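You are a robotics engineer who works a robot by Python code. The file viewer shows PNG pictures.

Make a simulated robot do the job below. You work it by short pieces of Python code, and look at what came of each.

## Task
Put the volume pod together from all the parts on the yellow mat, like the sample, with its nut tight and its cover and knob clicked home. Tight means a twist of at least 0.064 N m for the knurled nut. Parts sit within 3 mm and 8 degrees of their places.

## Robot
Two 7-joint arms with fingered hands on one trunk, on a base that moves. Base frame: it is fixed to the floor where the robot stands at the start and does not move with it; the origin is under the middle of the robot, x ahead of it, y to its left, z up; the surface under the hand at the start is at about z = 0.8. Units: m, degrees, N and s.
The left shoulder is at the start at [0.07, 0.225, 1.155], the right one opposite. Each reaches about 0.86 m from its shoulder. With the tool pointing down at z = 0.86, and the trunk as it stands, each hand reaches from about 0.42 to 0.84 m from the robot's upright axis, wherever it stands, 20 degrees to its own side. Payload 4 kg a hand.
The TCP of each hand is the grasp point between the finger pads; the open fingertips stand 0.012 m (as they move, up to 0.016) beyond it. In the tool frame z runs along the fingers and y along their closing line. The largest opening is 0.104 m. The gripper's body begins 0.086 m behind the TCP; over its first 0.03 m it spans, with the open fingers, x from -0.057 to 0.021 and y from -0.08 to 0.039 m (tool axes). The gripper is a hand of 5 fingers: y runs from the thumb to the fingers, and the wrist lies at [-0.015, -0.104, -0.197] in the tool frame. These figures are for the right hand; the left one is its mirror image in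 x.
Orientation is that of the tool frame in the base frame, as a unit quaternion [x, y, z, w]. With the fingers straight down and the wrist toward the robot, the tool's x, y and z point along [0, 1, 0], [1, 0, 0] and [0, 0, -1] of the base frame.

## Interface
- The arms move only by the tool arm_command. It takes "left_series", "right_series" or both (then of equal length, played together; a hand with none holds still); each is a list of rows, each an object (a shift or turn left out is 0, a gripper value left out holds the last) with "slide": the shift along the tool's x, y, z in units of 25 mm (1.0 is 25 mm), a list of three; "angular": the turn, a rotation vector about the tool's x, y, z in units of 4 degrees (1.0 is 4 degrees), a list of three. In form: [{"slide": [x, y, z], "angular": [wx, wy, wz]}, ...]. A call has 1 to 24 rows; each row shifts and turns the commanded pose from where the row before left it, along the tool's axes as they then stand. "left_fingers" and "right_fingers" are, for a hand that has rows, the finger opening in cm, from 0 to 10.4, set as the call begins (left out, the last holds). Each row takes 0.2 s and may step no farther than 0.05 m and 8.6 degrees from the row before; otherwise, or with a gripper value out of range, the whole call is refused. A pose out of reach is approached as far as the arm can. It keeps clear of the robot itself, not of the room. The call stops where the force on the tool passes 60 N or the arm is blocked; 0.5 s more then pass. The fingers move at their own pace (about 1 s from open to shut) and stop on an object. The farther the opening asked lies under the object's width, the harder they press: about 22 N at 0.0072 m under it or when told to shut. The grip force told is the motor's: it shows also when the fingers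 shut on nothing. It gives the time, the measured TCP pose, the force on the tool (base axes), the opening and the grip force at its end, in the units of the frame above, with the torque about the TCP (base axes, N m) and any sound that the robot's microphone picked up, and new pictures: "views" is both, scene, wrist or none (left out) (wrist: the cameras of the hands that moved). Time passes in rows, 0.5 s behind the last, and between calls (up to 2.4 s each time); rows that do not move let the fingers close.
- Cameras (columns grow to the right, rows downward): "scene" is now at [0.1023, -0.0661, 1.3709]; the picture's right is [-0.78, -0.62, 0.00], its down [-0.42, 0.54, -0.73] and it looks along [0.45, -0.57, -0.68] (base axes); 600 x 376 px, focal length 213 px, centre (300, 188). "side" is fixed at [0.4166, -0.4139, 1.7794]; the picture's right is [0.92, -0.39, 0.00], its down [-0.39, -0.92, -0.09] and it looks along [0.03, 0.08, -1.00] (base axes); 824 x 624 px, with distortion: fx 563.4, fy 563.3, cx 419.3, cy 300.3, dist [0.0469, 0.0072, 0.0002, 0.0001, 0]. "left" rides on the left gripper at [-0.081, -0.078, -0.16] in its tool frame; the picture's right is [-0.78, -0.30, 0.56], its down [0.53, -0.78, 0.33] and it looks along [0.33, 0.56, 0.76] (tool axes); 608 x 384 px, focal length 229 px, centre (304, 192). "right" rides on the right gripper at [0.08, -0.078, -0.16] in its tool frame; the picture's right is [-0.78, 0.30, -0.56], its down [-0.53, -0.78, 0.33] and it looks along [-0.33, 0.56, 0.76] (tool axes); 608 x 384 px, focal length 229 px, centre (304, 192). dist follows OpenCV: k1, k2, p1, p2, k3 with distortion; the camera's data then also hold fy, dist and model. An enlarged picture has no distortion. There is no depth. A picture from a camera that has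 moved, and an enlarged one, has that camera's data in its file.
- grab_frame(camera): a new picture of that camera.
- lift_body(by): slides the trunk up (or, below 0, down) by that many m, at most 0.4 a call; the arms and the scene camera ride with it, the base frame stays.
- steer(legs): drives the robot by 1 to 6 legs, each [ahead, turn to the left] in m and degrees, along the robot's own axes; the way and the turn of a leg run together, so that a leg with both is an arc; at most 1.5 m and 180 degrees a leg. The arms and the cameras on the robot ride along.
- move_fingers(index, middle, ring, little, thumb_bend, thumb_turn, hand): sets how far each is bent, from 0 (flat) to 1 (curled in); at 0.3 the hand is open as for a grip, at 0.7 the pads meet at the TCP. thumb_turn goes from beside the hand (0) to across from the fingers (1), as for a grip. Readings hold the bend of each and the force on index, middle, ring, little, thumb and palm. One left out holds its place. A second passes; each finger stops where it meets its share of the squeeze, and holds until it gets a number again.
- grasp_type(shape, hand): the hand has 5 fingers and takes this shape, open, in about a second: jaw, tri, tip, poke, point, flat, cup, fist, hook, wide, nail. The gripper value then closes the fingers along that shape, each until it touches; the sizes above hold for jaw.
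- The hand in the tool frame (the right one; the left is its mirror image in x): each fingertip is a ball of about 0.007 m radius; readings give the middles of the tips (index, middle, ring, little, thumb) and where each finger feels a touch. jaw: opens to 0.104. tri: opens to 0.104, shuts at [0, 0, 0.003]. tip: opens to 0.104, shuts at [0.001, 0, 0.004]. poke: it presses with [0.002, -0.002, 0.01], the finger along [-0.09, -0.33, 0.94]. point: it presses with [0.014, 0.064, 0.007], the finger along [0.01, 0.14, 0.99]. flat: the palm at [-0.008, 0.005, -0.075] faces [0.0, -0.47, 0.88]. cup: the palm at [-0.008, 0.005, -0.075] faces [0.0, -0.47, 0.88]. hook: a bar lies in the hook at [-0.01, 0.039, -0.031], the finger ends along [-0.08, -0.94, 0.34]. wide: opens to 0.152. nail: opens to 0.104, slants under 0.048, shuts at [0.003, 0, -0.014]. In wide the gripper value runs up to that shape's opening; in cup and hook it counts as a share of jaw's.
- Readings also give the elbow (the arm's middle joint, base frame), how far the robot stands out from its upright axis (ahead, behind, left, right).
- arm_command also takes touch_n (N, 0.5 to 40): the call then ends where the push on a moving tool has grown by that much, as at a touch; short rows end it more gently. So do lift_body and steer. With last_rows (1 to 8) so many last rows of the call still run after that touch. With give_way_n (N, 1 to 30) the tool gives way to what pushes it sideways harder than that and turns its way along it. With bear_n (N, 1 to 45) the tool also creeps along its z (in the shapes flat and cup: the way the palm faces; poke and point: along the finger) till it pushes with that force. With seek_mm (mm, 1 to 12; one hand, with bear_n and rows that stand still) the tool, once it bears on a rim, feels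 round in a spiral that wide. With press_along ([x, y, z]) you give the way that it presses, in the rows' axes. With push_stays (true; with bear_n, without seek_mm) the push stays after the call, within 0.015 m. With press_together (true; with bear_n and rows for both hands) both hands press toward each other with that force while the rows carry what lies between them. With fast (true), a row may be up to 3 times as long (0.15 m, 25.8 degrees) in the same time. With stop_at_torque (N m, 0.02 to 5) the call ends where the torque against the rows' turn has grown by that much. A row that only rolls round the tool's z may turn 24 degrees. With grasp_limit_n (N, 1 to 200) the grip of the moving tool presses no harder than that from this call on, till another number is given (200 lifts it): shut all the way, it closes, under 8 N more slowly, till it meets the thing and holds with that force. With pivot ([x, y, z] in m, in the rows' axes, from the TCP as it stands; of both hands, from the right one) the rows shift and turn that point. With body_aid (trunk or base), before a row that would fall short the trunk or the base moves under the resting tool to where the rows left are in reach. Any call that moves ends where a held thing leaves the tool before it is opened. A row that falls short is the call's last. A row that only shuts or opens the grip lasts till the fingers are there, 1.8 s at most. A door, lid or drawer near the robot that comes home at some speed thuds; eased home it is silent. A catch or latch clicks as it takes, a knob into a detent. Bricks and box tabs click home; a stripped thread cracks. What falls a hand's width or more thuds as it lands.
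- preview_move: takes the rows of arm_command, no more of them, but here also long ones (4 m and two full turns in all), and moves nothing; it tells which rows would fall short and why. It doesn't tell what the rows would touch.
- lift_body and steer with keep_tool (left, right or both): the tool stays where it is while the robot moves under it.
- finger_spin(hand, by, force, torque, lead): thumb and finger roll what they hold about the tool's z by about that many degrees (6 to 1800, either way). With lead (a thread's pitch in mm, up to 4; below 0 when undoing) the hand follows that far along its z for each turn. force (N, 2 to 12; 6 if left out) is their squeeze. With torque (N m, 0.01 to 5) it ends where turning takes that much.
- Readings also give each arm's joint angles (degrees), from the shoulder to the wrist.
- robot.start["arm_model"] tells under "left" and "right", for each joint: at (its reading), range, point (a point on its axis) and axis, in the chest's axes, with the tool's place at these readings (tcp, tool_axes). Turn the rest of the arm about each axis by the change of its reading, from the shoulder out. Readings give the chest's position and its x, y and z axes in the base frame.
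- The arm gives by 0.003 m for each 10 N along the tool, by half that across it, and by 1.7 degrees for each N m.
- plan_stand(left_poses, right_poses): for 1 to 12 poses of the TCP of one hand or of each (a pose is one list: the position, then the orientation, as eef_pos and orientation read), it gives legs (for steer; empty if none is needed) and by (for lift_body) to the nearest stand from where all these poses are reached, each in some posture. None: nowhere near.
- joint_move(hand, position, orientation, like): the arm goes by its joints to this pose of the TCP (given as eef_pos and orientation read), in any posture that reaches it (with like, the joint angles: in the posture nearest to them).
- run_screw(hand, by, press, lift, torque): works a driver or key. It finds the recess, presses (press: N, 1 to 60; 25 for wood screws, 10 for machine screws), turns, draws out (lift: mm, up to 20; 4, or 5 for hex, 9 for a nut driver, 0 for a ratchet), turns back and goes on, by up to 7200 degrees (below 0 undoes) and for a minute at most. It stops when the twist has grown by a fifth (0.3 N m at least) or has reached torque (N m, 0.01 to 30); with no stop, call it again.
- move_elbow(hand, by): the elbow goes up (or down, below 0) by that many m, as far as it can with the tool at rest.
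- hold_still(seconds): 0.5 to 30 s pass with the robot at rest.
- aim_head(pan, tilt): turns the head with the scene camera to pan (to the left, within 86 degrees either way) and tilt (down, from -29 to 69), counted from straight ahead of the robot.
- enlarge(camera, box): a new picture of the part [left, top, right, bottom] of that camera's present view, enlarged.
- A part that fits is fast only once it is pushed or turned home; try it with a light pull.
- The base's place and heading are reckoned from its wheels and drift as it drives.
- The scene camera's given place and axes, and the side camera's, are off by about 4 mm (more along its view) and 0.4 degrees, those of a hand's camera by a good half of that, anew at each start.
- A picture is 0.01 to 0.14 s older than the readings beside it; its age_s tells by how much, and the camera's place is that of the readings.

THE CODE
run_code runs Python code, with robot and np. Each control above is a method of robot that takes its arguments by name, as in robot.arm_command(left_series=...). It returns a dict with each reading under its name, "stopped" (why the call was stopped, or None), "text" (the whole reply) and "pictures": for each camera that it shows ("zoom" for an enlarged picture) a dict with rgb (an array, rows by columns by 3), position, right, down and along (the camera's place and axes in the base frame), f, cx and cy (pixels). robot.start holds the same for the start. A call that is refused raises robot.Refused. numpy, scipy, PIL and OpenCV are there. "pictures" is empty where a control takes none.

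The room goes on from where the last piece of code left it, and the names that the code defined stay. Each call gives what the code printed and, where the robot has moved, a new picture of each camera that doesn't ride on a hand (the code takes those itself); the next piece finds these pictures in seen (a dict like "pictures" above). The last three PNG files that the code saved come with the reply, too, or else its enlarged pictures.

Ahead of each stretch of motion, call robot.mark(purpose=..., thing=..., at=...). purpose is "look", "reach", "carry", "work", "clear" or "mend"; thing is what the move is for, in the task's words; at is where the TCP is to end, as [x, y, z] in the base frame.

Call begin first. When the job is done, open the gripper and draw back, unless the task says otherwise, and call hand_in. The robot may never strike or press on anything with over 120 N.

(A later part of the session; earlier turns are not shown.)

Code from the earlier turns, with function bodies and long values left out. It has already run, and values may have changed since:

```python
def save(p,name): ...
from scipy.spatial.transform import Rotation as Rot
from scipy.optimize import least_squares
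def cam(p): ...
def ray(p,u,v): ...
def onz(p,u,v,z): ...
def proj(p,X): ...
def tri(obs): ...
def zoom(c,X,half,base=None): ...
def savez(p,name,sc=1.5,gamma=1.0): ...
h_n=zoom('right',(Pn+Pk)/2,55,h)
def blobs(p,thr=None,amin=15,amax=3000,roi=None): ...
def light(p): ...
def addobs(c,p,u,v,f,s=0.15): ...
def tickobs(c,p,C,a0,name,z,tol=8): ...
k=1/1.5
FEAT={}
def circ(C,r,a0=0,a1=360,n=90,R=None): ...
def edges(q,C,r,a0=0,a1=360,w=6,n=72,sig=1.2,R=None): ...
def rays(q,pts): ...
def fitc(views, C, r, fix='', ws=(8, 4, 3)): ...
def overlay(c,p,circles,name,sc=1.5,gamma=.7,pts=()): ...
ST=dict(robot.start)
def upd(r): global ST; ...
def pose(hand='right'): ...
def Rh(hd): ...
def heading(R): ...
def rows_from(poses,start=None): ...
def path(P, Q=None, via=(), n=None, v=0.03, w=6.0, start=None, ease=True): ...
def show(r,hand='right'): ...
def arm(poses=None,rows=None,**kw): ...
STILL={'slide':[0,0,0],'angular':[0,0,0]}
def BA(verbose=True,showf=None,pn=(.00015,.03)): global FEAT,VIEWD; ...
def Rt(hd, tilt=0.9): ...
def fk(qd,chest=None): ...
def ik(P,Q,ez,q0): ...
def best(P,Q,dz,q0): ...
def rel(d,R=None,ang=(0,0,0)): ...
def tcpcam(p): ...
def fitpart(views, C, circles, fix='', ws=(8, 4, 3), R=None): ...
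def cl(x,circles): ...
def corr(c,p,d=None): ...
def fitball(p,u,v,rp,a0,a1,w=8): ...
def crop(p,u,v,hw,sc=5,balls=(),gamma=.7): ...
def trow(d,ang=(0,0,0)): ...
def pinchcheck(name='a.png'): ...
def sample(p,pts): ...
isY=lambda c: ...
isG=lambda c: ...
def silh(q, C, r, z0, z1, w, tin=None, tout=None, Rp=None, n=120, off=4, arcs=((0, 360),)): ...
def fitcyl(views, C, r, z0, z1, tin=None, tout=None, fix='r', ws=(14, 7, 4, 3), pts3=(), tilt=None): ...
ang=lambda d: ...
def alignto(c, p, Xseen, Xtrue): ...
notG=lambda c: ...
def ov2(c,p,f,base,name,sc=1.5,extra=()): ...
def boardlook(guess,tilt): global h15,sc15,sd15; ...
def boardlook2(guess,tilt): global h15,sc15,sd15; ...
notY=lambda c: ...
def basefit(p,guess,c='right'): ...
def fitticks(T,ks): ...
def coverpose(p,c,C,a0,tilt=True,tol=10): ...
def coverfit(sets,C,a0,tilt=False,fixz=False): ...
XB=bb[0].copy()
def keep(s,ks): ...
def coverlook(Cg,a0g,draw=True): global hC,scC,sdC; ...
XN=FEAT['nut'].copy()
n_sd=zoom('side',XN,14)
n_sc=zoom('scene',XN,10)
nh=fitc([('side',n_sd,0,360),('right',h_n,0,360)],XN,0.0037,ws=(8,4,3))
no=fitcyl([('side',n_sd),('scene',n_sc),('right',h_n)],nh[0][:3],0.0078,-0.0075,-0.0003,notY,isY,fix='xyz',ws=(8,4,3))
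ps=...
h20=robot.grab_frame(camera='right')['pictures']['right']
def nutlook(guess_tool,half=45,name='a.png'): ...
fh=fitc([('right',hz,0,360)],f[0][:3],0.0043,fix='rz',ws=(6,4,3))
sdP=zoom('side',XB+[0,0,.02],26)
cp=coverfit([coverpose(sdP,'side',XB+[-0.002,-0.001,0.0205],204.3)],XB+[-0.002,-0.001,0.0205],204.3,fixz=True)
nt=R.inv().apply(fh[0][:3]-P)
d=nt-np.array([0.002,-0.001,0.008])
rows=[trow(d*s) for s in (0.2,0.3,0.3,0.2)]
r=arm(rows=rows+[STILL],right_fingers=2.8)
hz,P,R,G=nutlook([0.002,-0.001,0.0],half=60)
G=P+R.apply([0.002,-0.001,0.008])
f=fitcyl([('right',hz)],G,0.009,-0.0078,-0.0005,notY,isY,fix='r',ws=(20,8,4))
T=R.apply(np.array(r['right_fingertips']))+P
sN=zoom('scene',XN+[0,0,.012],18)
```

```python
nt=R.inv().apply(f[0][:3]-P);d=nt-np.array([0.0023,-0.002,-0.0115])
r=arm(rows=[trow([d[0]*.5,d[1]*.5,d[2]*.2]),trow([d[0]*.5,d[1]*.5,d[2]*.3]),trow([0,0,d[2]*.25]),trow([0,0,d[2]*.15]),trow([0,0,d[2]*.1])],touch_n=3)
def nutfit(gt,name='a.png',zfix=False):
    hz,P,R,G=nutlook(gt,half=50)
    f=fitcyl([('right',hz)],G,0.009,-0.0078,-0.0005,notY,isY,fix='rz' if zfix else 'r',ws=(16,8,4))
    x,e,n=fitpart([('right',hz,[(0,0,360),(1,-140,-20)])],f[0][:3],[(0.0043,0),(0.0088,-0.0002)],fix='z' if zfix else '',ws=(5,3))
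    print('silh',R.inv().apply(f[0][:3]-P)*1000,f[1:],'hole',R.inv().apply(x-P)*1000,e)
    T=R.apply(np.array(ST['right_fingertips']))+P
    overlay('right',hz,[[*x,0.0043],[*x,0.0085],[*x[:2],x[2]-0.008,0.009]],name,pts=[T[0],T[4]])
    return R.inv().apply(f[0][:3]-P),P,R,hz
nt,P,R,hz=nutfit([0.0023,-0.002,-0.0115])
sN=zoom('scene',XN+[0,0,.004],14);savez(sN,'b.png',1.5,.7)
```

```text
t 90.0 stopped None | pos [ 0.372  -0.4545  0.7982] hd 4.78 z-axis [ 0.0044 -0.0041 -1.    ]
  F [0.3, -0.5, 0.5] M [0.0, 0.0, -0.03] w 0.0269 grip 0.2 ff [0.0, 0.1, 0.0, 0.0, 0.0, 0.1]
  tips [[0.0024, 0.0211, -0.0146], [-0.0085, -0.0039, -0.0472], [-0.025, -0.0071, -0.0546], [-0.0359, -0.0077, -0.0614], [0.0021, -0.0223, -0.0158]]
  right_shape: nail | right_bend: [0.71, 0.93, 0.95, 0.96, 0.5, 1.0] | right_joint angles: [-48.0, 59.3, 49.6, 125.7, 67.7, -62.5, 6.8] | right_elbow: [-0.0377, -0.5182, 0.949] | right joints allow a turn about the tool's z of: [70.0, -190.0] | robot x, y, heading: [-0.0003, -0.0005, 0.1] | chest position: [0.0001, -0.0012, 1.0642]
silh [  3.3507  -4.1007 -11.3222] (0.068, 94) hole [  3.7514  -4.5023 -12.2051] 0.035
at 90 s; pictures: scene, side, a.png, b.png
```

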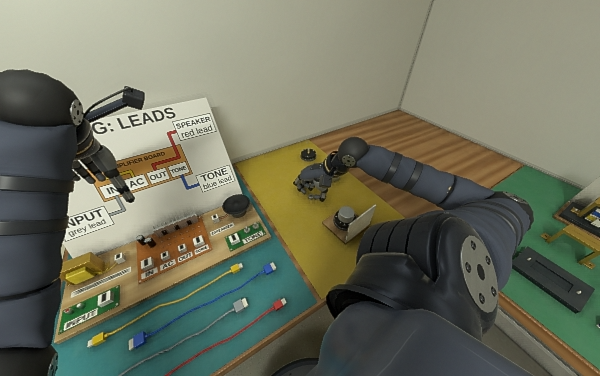

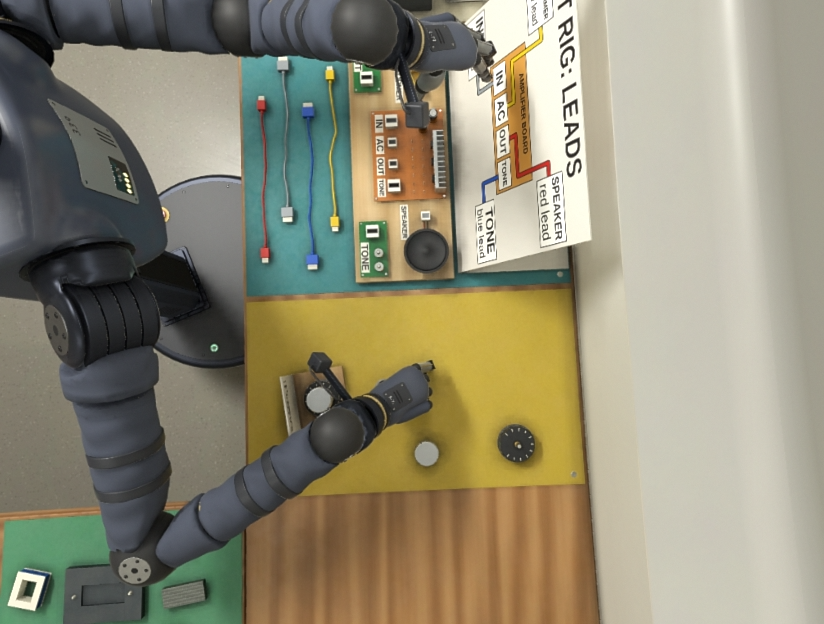

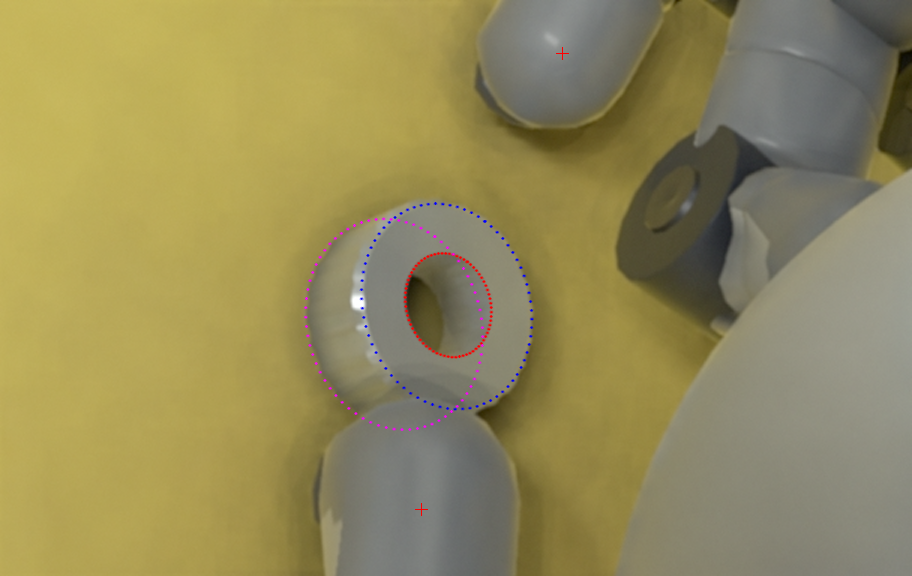

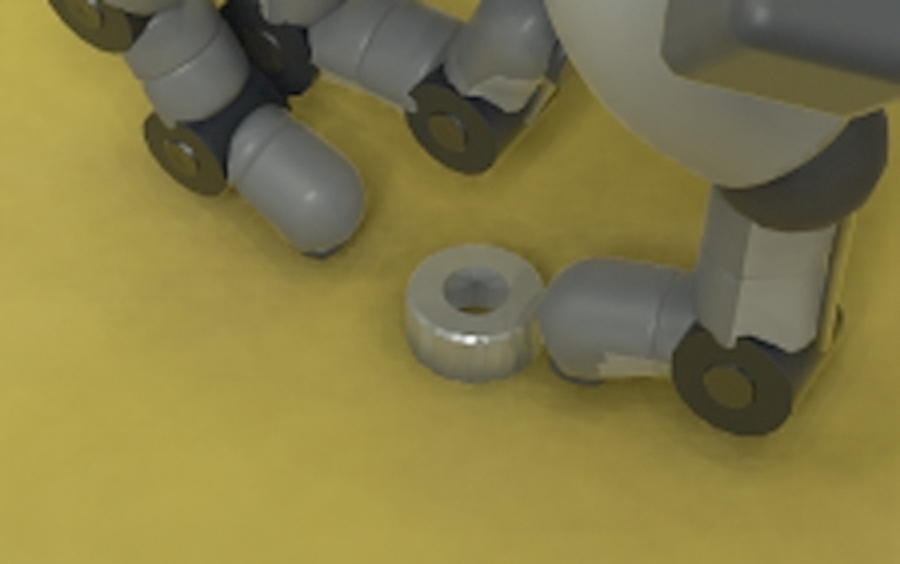

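```python
r=arm(rows=[trow([0.0005,-0.0018,0.0003]),trow([0.0004,-0.0017,0.0005])]+[trow([0,0,0.0008])]*7,touch_n=2.0)
nt,P,R,hz=nutfit([0.0023,0,-0.0148])
sN=zoom('scene',XN+[0,0,.004],14);savez(sN,'b.png',1.5,.7)
```

```text
t 92.3 stopped stopped in row 9 (right hand): the force on the tool changed by as much as was asked; the commanded pose now lies on the row's line, as far along as the tool got | pos [ 0.3672 -0.4533  0.7932] hd 4.78 z-axis [ 0.0044 -0.0041 -1.    ]
  F [-0.8, 0.7, 0.6] M [0.01, 0.01, -0.02] w 0.0275 grip 0.0 ff [0.6, 0.1, 0.1, 0.1, 0.2, 0.0]
  tips [[0.0024, 0.0211, -0.0146], [-0.0085, -0.0039, -0.0472], [-0.025, -0.0071, -0.0546], [-0.0359, -0.0077, -0.0614], [0.0021, -0.0223, -0.0158]]
  right_shape: nail | right_bend: [0.71, 0.93, 0.95, 0.96, 0.5, 1.0] | right_touch: [[0.0058, 0.017, -0.0072], -, -, -, -] | right_joint angles: [-48.3, 58.3, 49.4, 126.1, 67.3, -62.2, 6.4] | right_elbow: [-0.0413, -0.5148, 0.9474] | right joints allow a turn about the tool's z of: [70.0, -190.0] | robot x, y, heading: [-0.0003, -0.0005, 0.1] | chest position: [-0.0001, -0.001, 1.0643] | stopped in row 9 (right hand): the force on the tool changed by as much as was asked; the commanded pose now lies on the row's line, as far along as the tool got
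silh [  2.188   -0.1854 -15.5618] (0.076, 91) hole [  2.434   -0.4255 -16.0983] 0.036
at 92 s; pictures: scene, side, a.png, b.png
```

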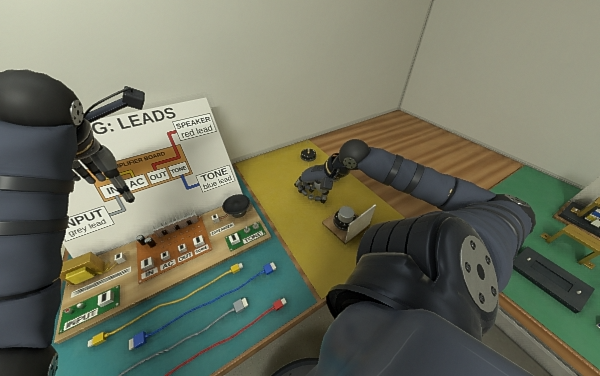

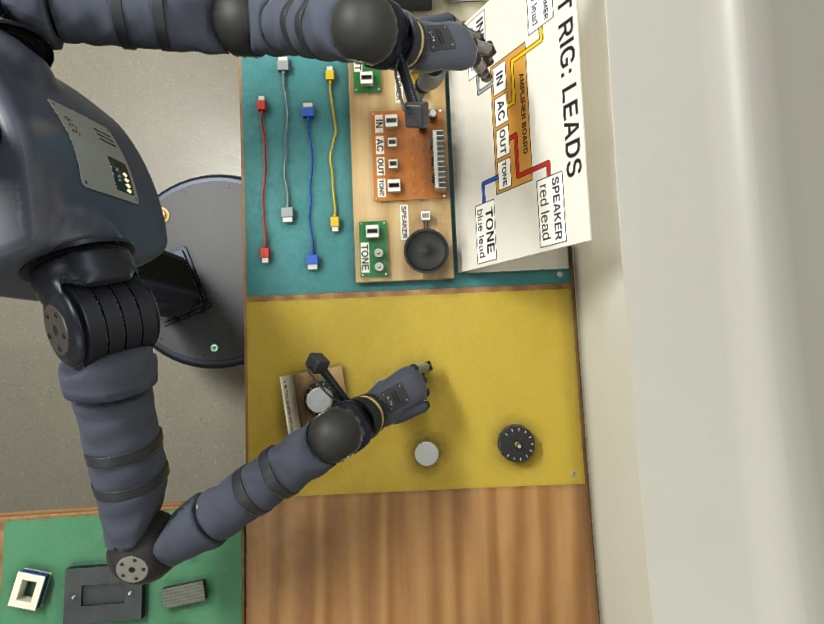

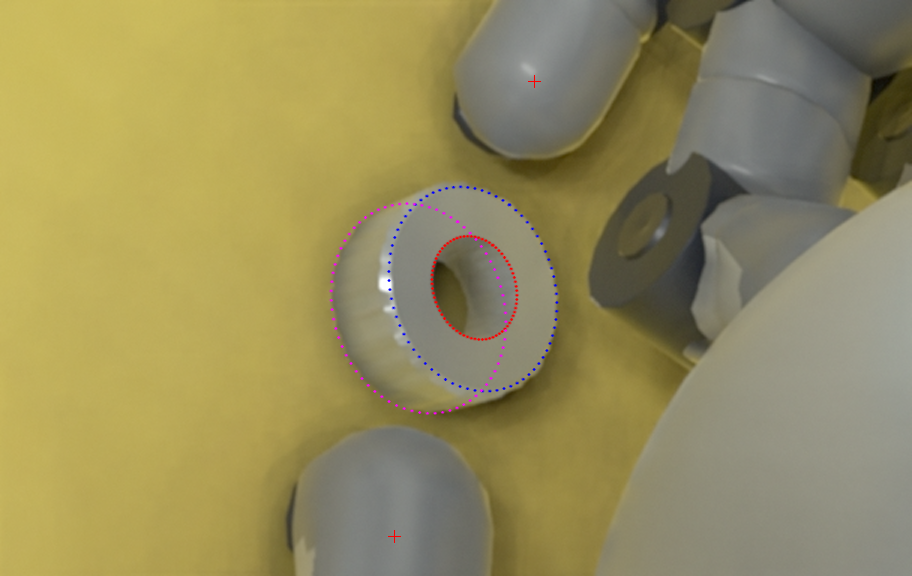

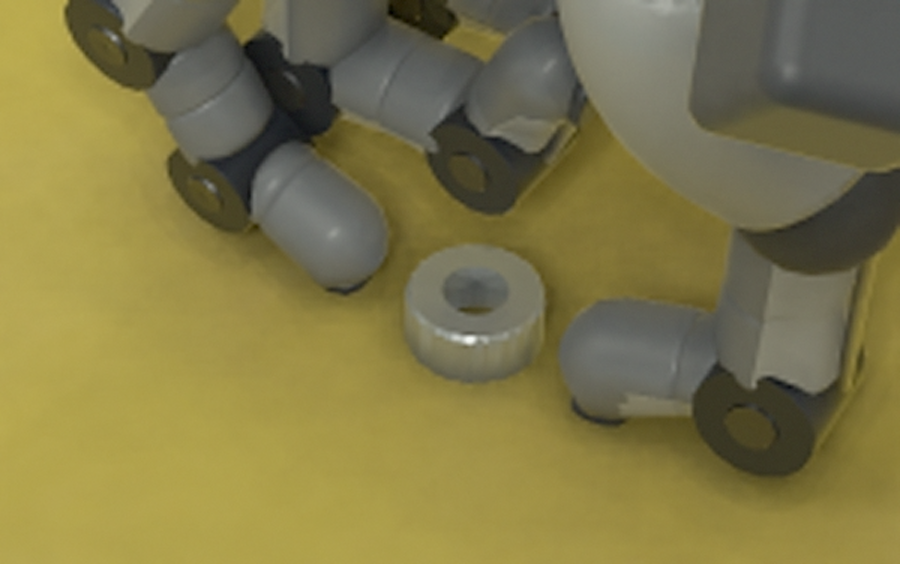

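```python
r=arm(rows=[STILL]*4,right_fingers=0,grasp_limit_n=5,bear_n=3)
nt,P,R,hz=nutfit([0.0023,0,-0.0155])
sN=zoom('scene',XN+[0,0,.004],14);savez(sN,'b.png',1.5,.7)
```

```text
t 94.2 stopped None | pos [ 0.3691 -0.4543  0.7933] hd 4.78 z-axis [ 0.0044 -0.0041 -1.    ]
  F [1.1, -0.4, 4.3] M [0.0, -0.04, -0.02] w 0.0128 grip 5.4 ff [8.3, 0.0, 0.1, 0.0, 5.6, 0.0]
  tips [[0.0037, 0.0126, -0.0138], [-0.0094, -0.0028, -0.0562], [-0.0248, -0.0069, -0.062], [-0.0368, -0.0082, -0.0694], [0.0022, -0.0152, -0.0153]]
  right_mean force: [0.42, -0.31, 3.39] | right_shape: nail | right_bend: [0.73, 0.99, 1.0, 1.0, 0.5, 1.0] | right_touch: [[0.0033, 0.0101, -0.0106], -, -, -, [0.0007, -0.0101, -0.0126]] | right_joint angles: [-48.3, 58.3, 49.3, 126.0, 67.2, -62.1, 6.4] | right_elbow: [-0.0413, -0.5148, 0.9474] | right joints allow a turn about the tool's z of: [100.0, -190.0] | robot x, y, heading: [-0.0003, -0.0005, 0.1] | chest position: [-0.0002, -0.0008, 1.0643]
silh [  1.7445  -0.5423 -15.2996] (0.064, 62) hole [  2.0053  -0.7828 -15.8788] 0.037
at 94 s; pictures: scene, side, a.png, b.png
```

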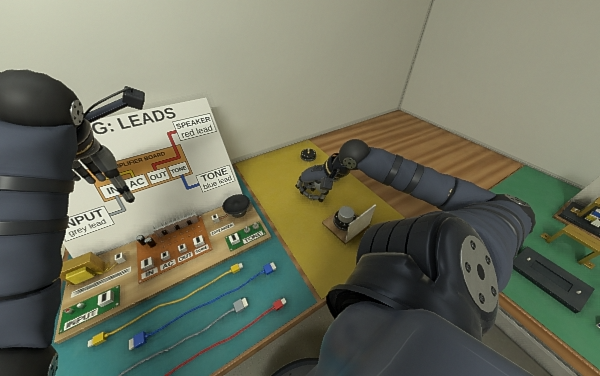

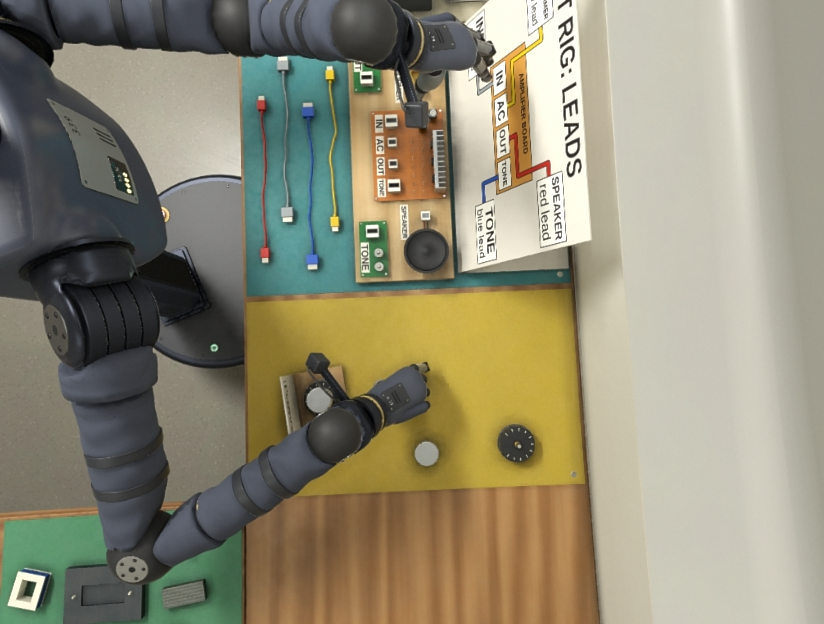

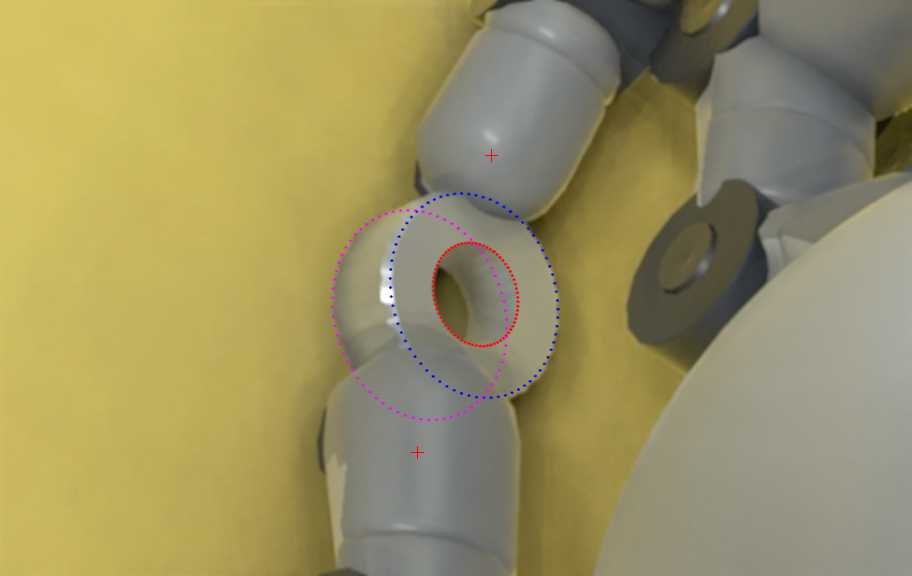

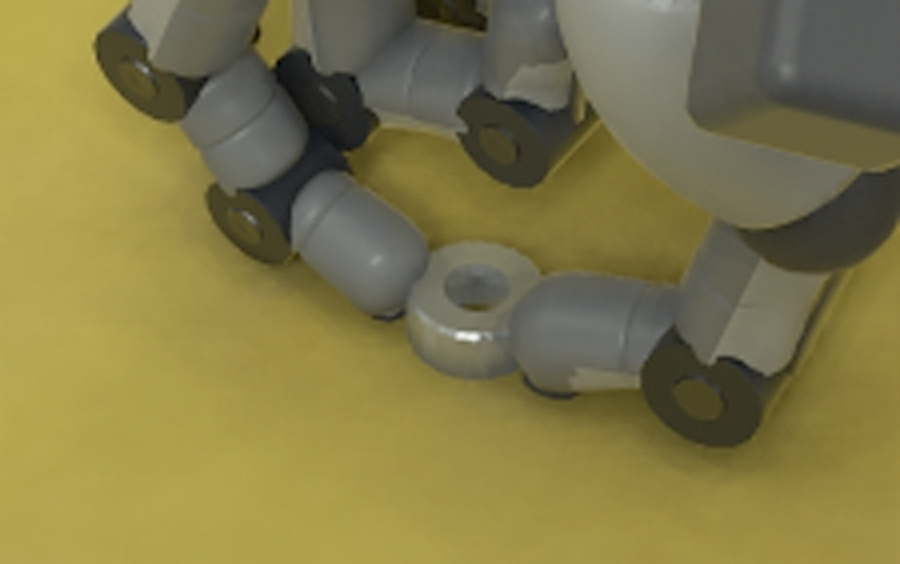

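```python
XK=np.array([cp[0][0],cp[0][1]]);AT=cp[0][3]
stp=fitc([('side',sdP,-200,40)],onz(corr('side',sdP),435,343,0.8400),0.003,fix='zr',ws=(5,3));print('shaft',stp,(stp[0][:2]-XK)*1000)
XS=stp[0][:2].copy();XB=np.array([XK[0],XK[1],XB[2]])
offN=np.array([0.0019,-0.0006,-0.0155])
P0=np.array([XN[0],XN[1],0.8086])-R.apply(offN);Q=Rh(25);tg=np.array([XS[0],XS[1],0.8535])-Q.apply(offN)
robot.mark(purpose="carry",thing="knurled nut",at=[float(tg[0]),float(tg[1]),0.822])
P1=P0+[0,0,0.018]
ps=[(P0+[0,0,0.004],R),(P0+[0,0,0.010],R),(P1,R)]+path(tg,Q,via=[[P0[0],P0[1],0.86],[tg[0]-0.03,tg[1]+0.03,0.87],[tg[0],tg[1],0.862]],n=13,start=(P1,R))
for a,_ in ps: print(a,round(np.linalg.norm(a[:2]-tg[:2]),3))
rows=rows_from(ps,start=(P0,R));print(robot.preview_move(right_series=rows)['text'])
r=arm(rows=rows)
hp=robot.grab_frame(camera='right')['pictures']['right'];P,R=tcpcam(hp);h21=zoom('right',P+[0,0,0.002],85,hp);savez(h21,'a.png',1.5,.7)
sc21=zoom('scene',[*XS,0.835],14);savez(sc21,'b.png',1.5,.7)
sd21=zoom('side',[*XS,0.835],26);savez(sd21,'c.png',1,.7)
```

```text
shaft (array([ 0.504 , -0.6231,  0.84  ,  0.003 ]), 0.017, 70) [-0.2873  0.2775]
[ 0.3682 -0.4538  0.7971] 0.219
[ 0.3682 -0.4538  0.8031] 0.219
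[ 0.3682 -0.4538  0.8111] 0.219
[ 0.37   -0.4562  0.8213] 0.216
[ 0.3764 -0.4645  0.8316] 0.206
[ 0.3861 -0.4772  0.8401] 0.19
[ 0.3981 -0.4926  0.8468] 0.17
[ 0.4116 -0.5099  0.8521] 0.148
[ 0.426  -0.5282  0.856 ] 0.125
[ 0.4408 -0.5468  0.8587] 0.101
[ 0.4555 -0.5652  0.8601] 0.077
[ 0.4697 -0.5827  0.8601] 0.055
[ 0.4828 -0.5986  0.8585] 0.034
[ 0.4943 -0.6121  0.8548] 0.017
[ 0.5028 -0.6217  0.8477] 0.004
[ 0.5054 -0.6246  0.838 ] 0.0
every row is in reach
right fingertips at the last pose, as now bent (base frame): [[0.516, -0.616, 0.849], [0.507, -0.634, 0.892], [0.511, -0.65, 0.899], [0.515, -0.66, 0.905], [0.492, -0.629, 0.851]]
t 97.9 stopped None | pos [ 0.5069 -0.6232  0.834 ] hd 24.91 z-axis [-0.0061  0.0015 -1.    ]
  F [-0.5, 0.4, 0.4] M [-0.05, 0.01, -0.04] w 0.0122 grip 3.0 ff [3.3, 0.0, 0.0, 0.1, 3.1, 0.1]
  tips [[0.0035, 0.0127, -0.0136], [-0.0094, -0.0028, -0.0562], [-0.0249, -0.0064, -0.0636], [-0.0374, -0.0061, -0.0679], [0.0022, -0.0152, -0.0153]]
  right_shape: nail | right_bend: [0.73, 0.99, 1.0, 1.0, 0.5, 1.0] | right_touch: [[0.0025, 0.0083, -0.0119], -, -, -, [0.0013, -0.0094, -0.0112]] | right_joint angles: [-54.5, 102.8, 35.0, 59.8, 139.9, -55.1, -62.0] | right_elbow: [0.1495, -0.5437, 1.099] | right joints allow a turn about the tool's z of: [160.0, -20.0] | robot x, y, heading: [-0.0003, -0.0005, 0.1] | chest position: [-0.0002, -0.0012, 1.0643]
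at 98 s; pictures: scene, side, a.png, b.png, c.png
```

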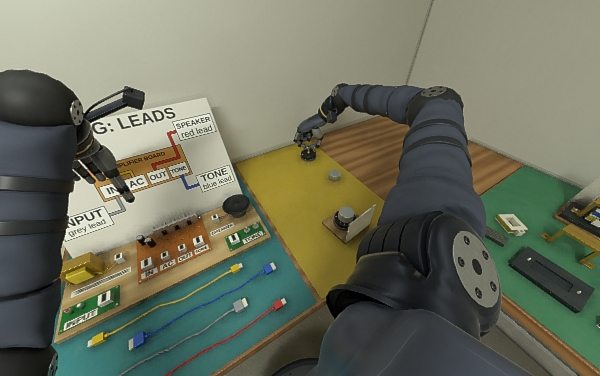

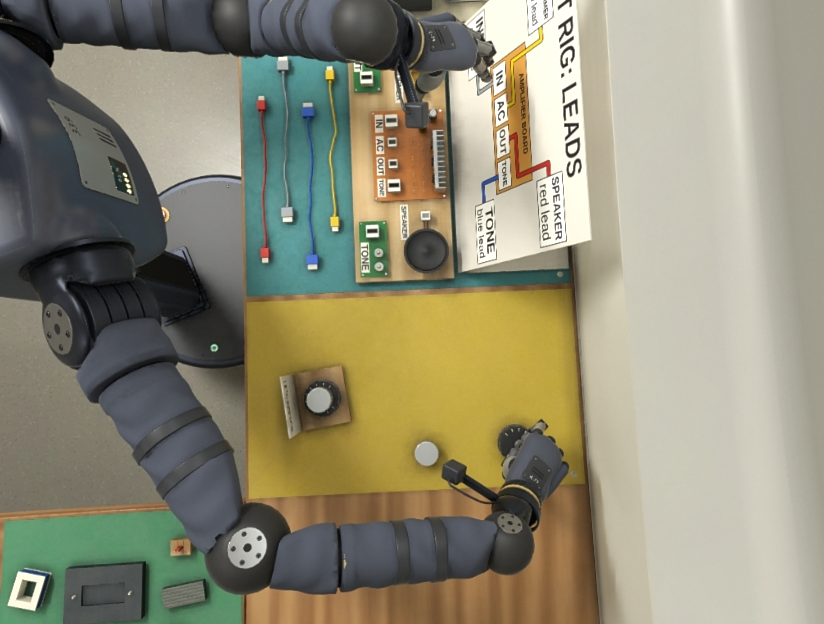

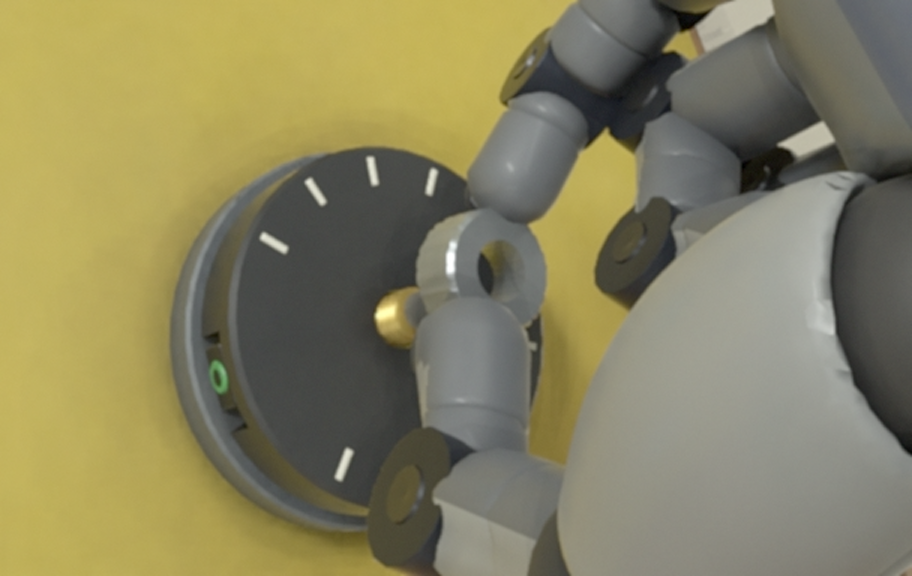

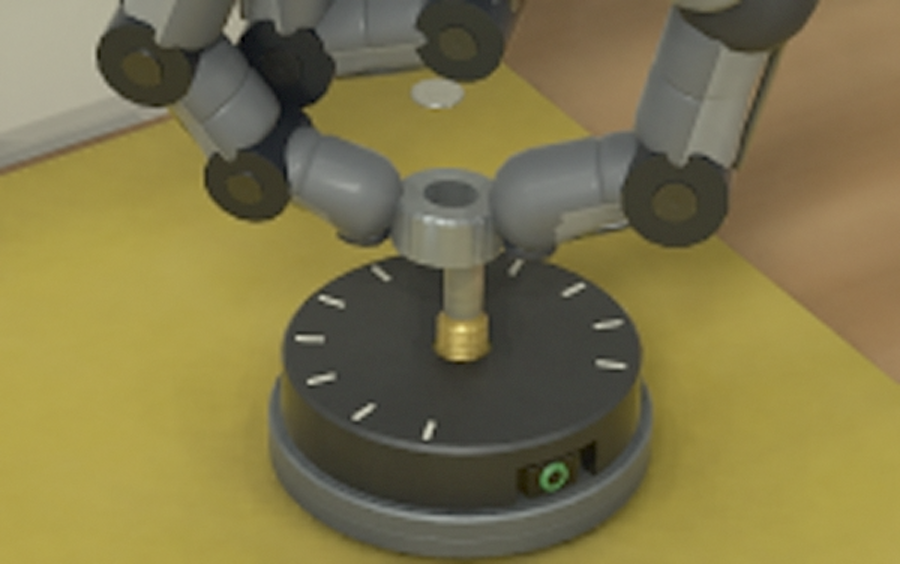

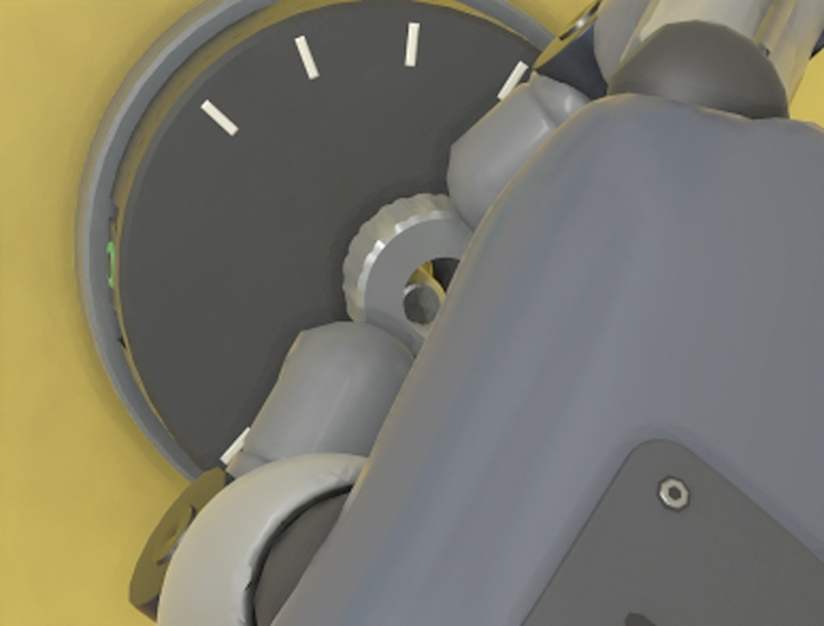

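```python
CT=np.array([XK[0],XK[1],0.8213])
def tie(c,p,ks=None,guess=None):
    g=CT if guess is None else guess
    s=coverpose(p,c,g,AT)
    if ks is not None: s=keep(s,ks)
    f=coverfit([s],g,AT,fixz=(c!='right'))
    q=alignto(c,p,f[0][:3],CT);return q,f
def fitring(views,C,rings,tilt=(0,0),ws=(8,5,3),freetilt=True):
    # views: (cam,pic,[(ring index,a0,a1)]); rings: (r,dz) in the part's frame
    x=np.array([*C,*tilt],float);RM=lambda x:Rot.from_rotvec([x[3],x[4],0]).as_matrix();nf=5 if freetilt else 3
    for w in ws:
        E=[]
        for c,p,arcs in views:
            q=corr(c,p)
            for i,a0,a1 in arcs:
                r_,dz=rings[i];pts=edges(q,x[:3]+RM(x)@[0,0,dz],r_,a0,a1,w,n=int(abs(a1-a0)/5)+2,R=RM(x),sig=1.0)
                if len(pts): E.append((q['position'],rays(q,pts),r_,dz))
        def res(y):
            xx=x.copy();xx[:nf]=y;M=RM(xx);o=[]
            for O,D,r_,dz in E:
                Ol=M.T@(O-xx[:3]);Dl=D@M;Pq=Ol+Dl*((dz-Ol[2])/Dl[:,2])[:,None];o.append((np.linalg.norm(Pq[:,:2],axis=1)-r_)*1000)
            return np.concatenate(o)
        s=least_squares(res,x[:nf],loss='cauchy',f_scale=.12,x_scale=([1e-3]*3+[.05,.05])[:nf]);x[:nf]=s.x
    return x,round(float(np.median(abs(s.fun))),3),len(s.fun)
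ha,f1=tie('right',h21,[0,7,8,9,10]);sa,f2=tie('scene',sc21);da,f3=tie('side',sd21,[8,9,10])
for f_ in(f1,f2,f3): print((f_[0][:3]-CT)*1000,round(f_[0][3],2),f_[1:])
X,e=tri([(corr('right',ha),501*k,271*k),(corr('scene',sa),450*k,193*k),(corr('side',sd21),442,299)]);print(X,e)
NUT=[(0.0043,0),(0.0089,-0.0005),(0.009,-0.0078)]
fn=fitring([('right',ha,[(0,-170,130),(1,-110,-10)]),('scene',sa,[(0,0,360)]),('side',sd21,[(0,30,190),(2,70,170)])],X,NUT,tilt=(0.05,0.1));x=fn[0]
print(fn[1:],'rel shaft',(x[:2]-XS)*1000,'z',x[2],'tilt',np.degrees(x[3:]))
def drawnut(x,ha,sa,sd):
    ff=np.array([*x[:3],0.0043,*x[3:]]);sh=[np.array([*XS,0.8400,0.003])]
    ov2('right',ha,ff,sh,'a.png',extra=NUT[1:]);ov2('scene',sa,ff,sh,'b.png',extra=NUT[1:]);ov2('side',sd,ff,sh,'c.png',1,extra=NUT[1:])
drawnut(x,ha,sa,sd21)
```

```text
[-0.6404  0.6015 -0.2633] 204.3 (0.011, [[0, 7, 8, 9, 10]])
[ 0.4532 -0.017   0.    ] 204.33 (0.067, [[0, 1, 2, 5, 6, 7, 8, 9, 10]])
[0.0063 0.0524 0.    ] 204.32 (0.013, [[8, 9, 10]])
[ 0.5057 -0.6217  0.8496] [np.float64(0.2), np.float64(0.2), np.float64(0.11)]
(0.069, 202) rel shaft [1.803  1.2438] z 0.8493374850482253 tilt [ 4.0215 -0.4413]
at 98 s; pictures: a.png, b.png, c.png
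```

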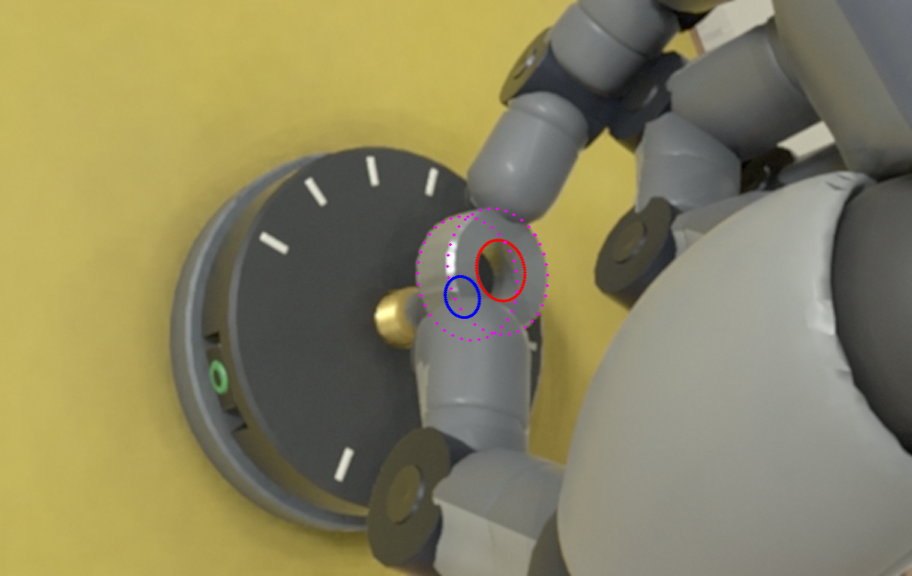

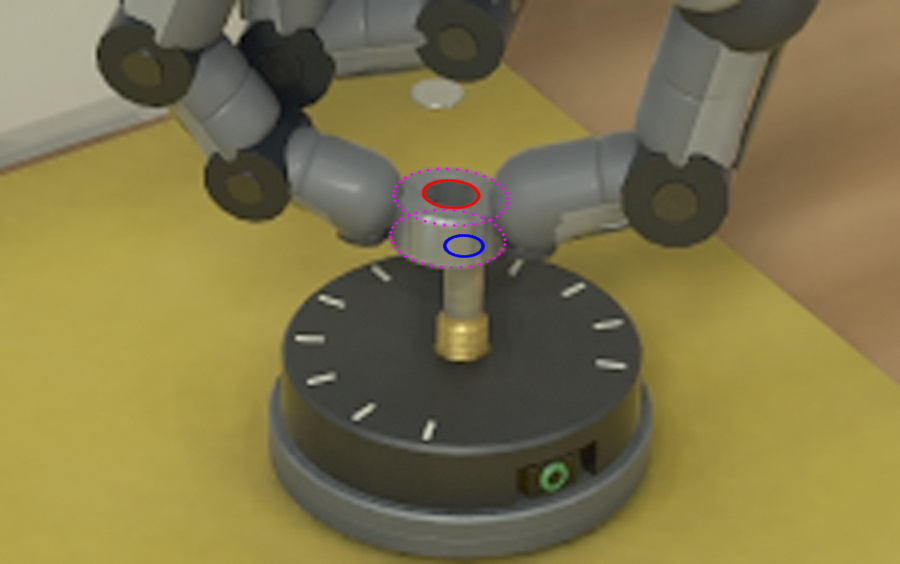

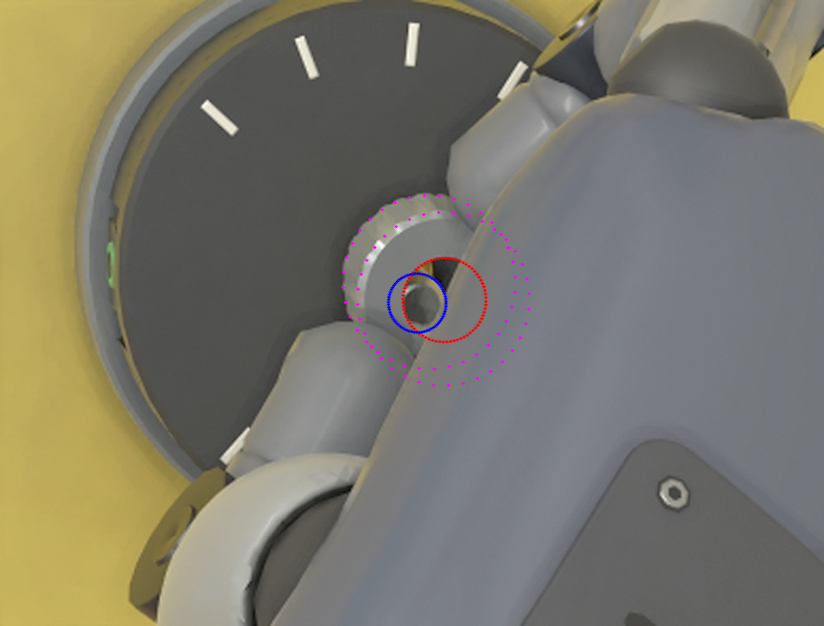

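```python
def nutview(xg,freetilt=True):
    hp=robot.grab_frame(camera='right')['pictures']['right'];P,R=tcpcam(hp);hh=zoom('right',P+[0,0,0.002],85,hp)
    ss=zoom('scene',[*XS,0.835],14);dd=zoom('side',[*XS,0.835],26)
    ha,f1=tie('right',hh,[0,7,8,9,10]);sa,f2=tie('scene',ss);da,f3=tie('side',dd,[8,9,10])
    print('pod',(f3[0][:3]-CT)*1000,'turn %.2f'%(f3[0][3]-AT),'| hand tie',(f1[0][:3]-CT)*1000,f1[1:])
    Pt=P+(CT-f1[0][:3]);g=Pt+R.apply(offN);print('nut from hand pose',(g[:2]-XS)*1000,g[2])
    fn=fitring([('right',ha,[(0,-170,130),(1,-110,-10)]),('scene',sa,[(0,0,360)]),('side',dd,[(0,30,190),(2,70,170)])],g,NUT,tilt=xg[3:],ws=(6,4,3),freetilt=freetilt);x=fn[0]
    print(fn[1:],'rel shaft',(x[:2]-XS)*1000,'z',x[2],'tilt',np.degrees(x[3:]),'in tool',R.inv().apply(x[:3]-Pt)*1000)
    drawnut(x,ha,sa,dd);return x,Pt,R
P,R=tcpcam(ha);offN=R.inv().apply(x[:3]-P);print(offN*1000)
d=np.array([-0.0016,-0.0014,0.0004])
r=arm(rows=[rel(d/3,R)]*3)
xn,P,R=nutview(x)
```

```text
[  1.2874  -0.8138 -13.9249]
t 98.8 stopped None | pos [ 0.5046 -0.6247  0.8347] hd 25.32 z-axis [-0.0061  0.0015 -1.    ]
  F [0.9, -0.3, 0.2] M [-0.03, -0.02, -0.01] w 0.0123 grip 3.2 ff [3.3, 0.0, 0.1, 0.0, 3.2, 0.0]
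  tips [[0.0035, 0.0127, -0.0136], [-0.009, -0.0026, -0.0533], [-0.0251, -0.0058, -0.0624], [-0.0376, -0.0069, -0.0675], [0.0022, -0.0152, -0.0153]]
  right_shape: nail | right_bend: [0.73, 0.97, 0.99, 1.0, 0.5, 1.0] | right_touch: [[0.0026, 0.0078, -0.0106], -, -, -, [0.0009, -0.0101, -0.011]] | right_joint angles: [-54.6, 102.6, 35.2, 59.3, 140.2, -55.8, -62.9] | right_elbow: [0.1484, -0.5457, 1.1002] | right joints allow a turn about the tool's z of: [160.0, -20.0] | robot x, y, heading: [-0.0003, -0.0005, 0.1] | chest position: [-0.0001, -0.0011, 1.0643]
pod [0.0067 0.0484 0.    ] turn 0.06 | hand tie [-1.8138 -0.2816  0.054 ] (0.014, [[0, 7, 8, 9, 10]])
nut from hand pose [-0.3889 -0.8809] 0.8492161585479621
(0.07, 203) rel shaft [-0.4344 -0.9   ] z 0.8491971429788299 tilt [ 4.9851 -0.3963] in tool [  1.2896  -0.8631 -13.9058]
at 99 s; pictures: scene, side, a.png, b.png, c.png
```

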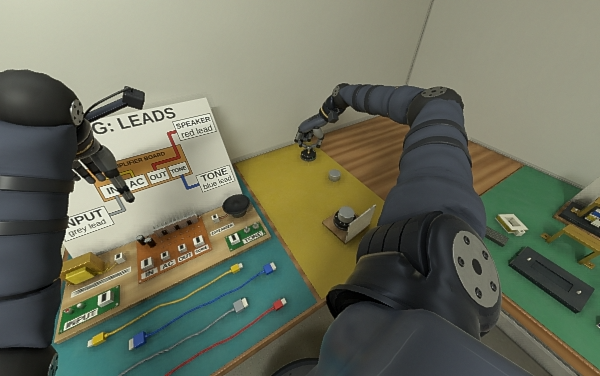

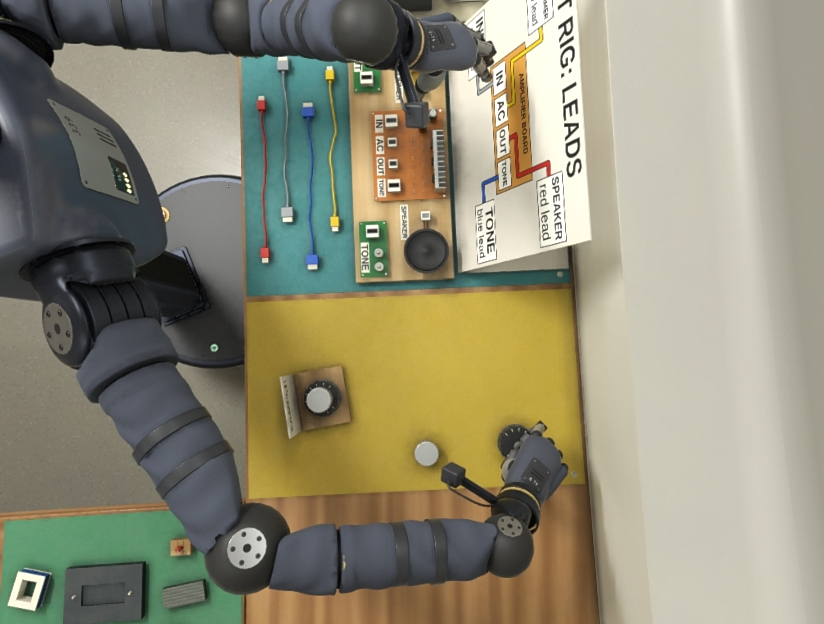

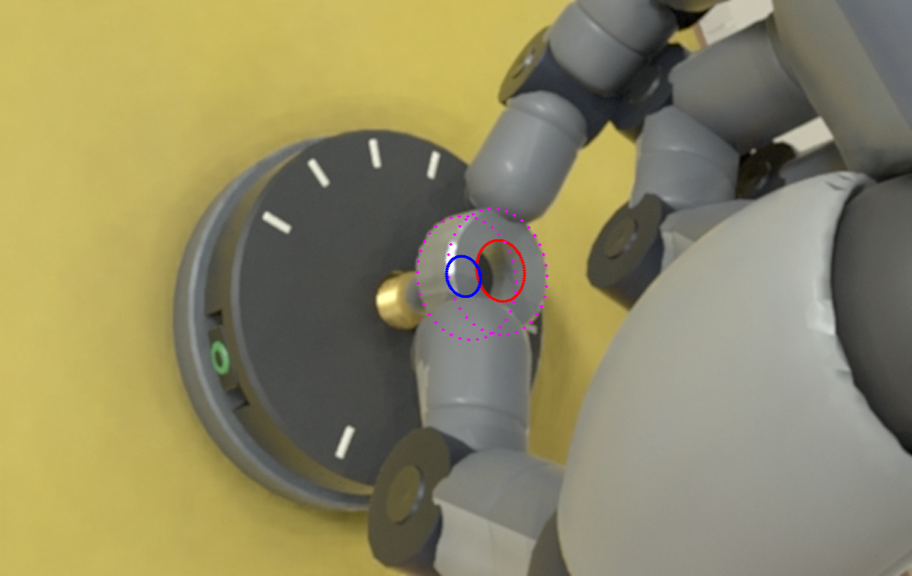

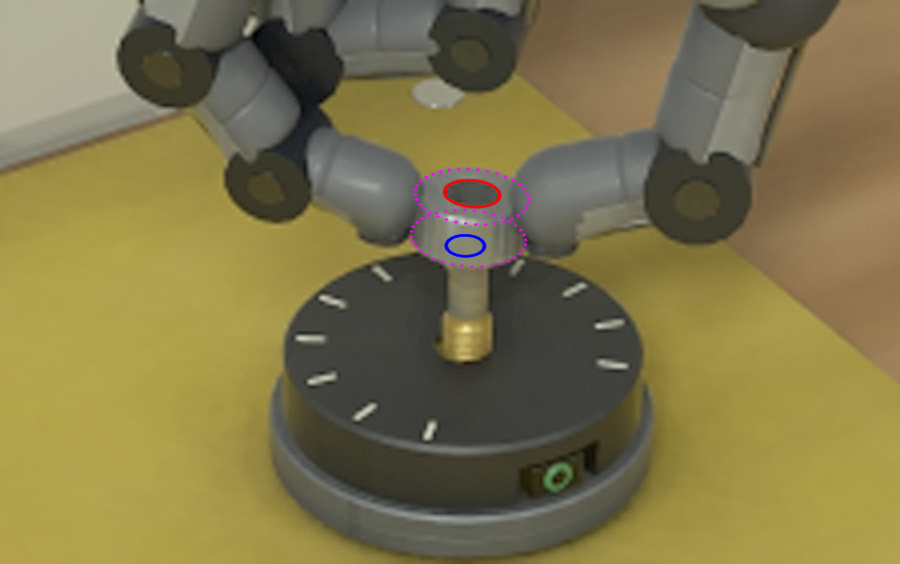

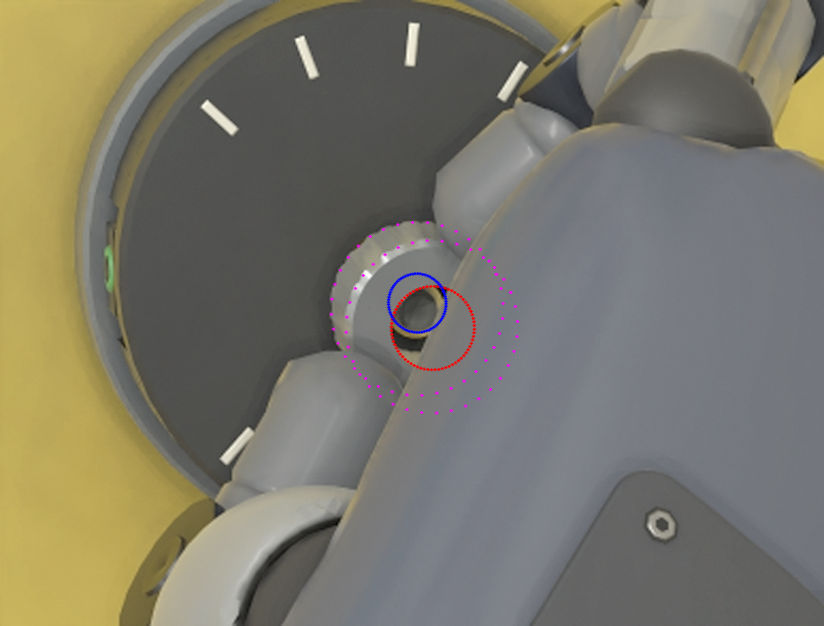

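```python
r=arm(rows=[rel([0.0001,0.0001,-0.001],R)]*3+[rel([0,0,-0.001],R)]*7,touch_n=1.8)
xn,P,R=nutview(xn)
```

```text
t 101.2 stopped None | pos [ 0.5047 -0.625   0.8242] hd 25.32 z-axis [-0.0061  0.0015 -1.    ]
  F [-0.1, 0.7, 0.4] M [0.02, -0.01, -0.02] w 0.0123 grip 3.1 ff [3.3, 0.0, 0.0, 0.0, 3.2, 0.1]
  tips [[0.0035, 0.0127, -0.0136], [-0.009, -0.0026, -0.0533], [-0.0251, -0.0058, -0.0624], [-0.0376, -0.0069, -0.0675], [0.0022, -0.0152, -0.0153]]
  right_shape: nail | right_bend: [0.73, 0.97, 0.99, 1.0, 0.5, 1.0] | right_touch: [[0.0026, 0.009, -0.0108], -, -, -, [0.0013, -0.0103, -0.0109]] | right_joint angles: [-56.9, 102.9, 35.4, 58.9, 142.0, -54.5, -64.4] | right_elbow: [0.1482, -0.5466, 1.0942] | right joints allow a turn about the tool's z of: [160.0, -10.0] | robot x, y, heading: [-0.0003, -0.0005, 0.1] | chest position: [-0.0001, -0.0012, 1.0643]
pod [0.0121 0.0507 0.    ] turn 0.07 | hand tie [-3.043   0.5072 -0.4776] (0.018, [[0, 7, 8, 9, 10]])
nut from hand pose [-0.3646 -1.1972] 0.8386382976653702
(0.061, 171) rel shaft [-0.5246 -1.1605] z 0.8388126516974937 tilt [ 4.3871 -0.765 ] in tool [  1.3897  -0.9437 -14.0983]
at 101 s; pictures: scene, side, a.png, b.png, c.png
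```

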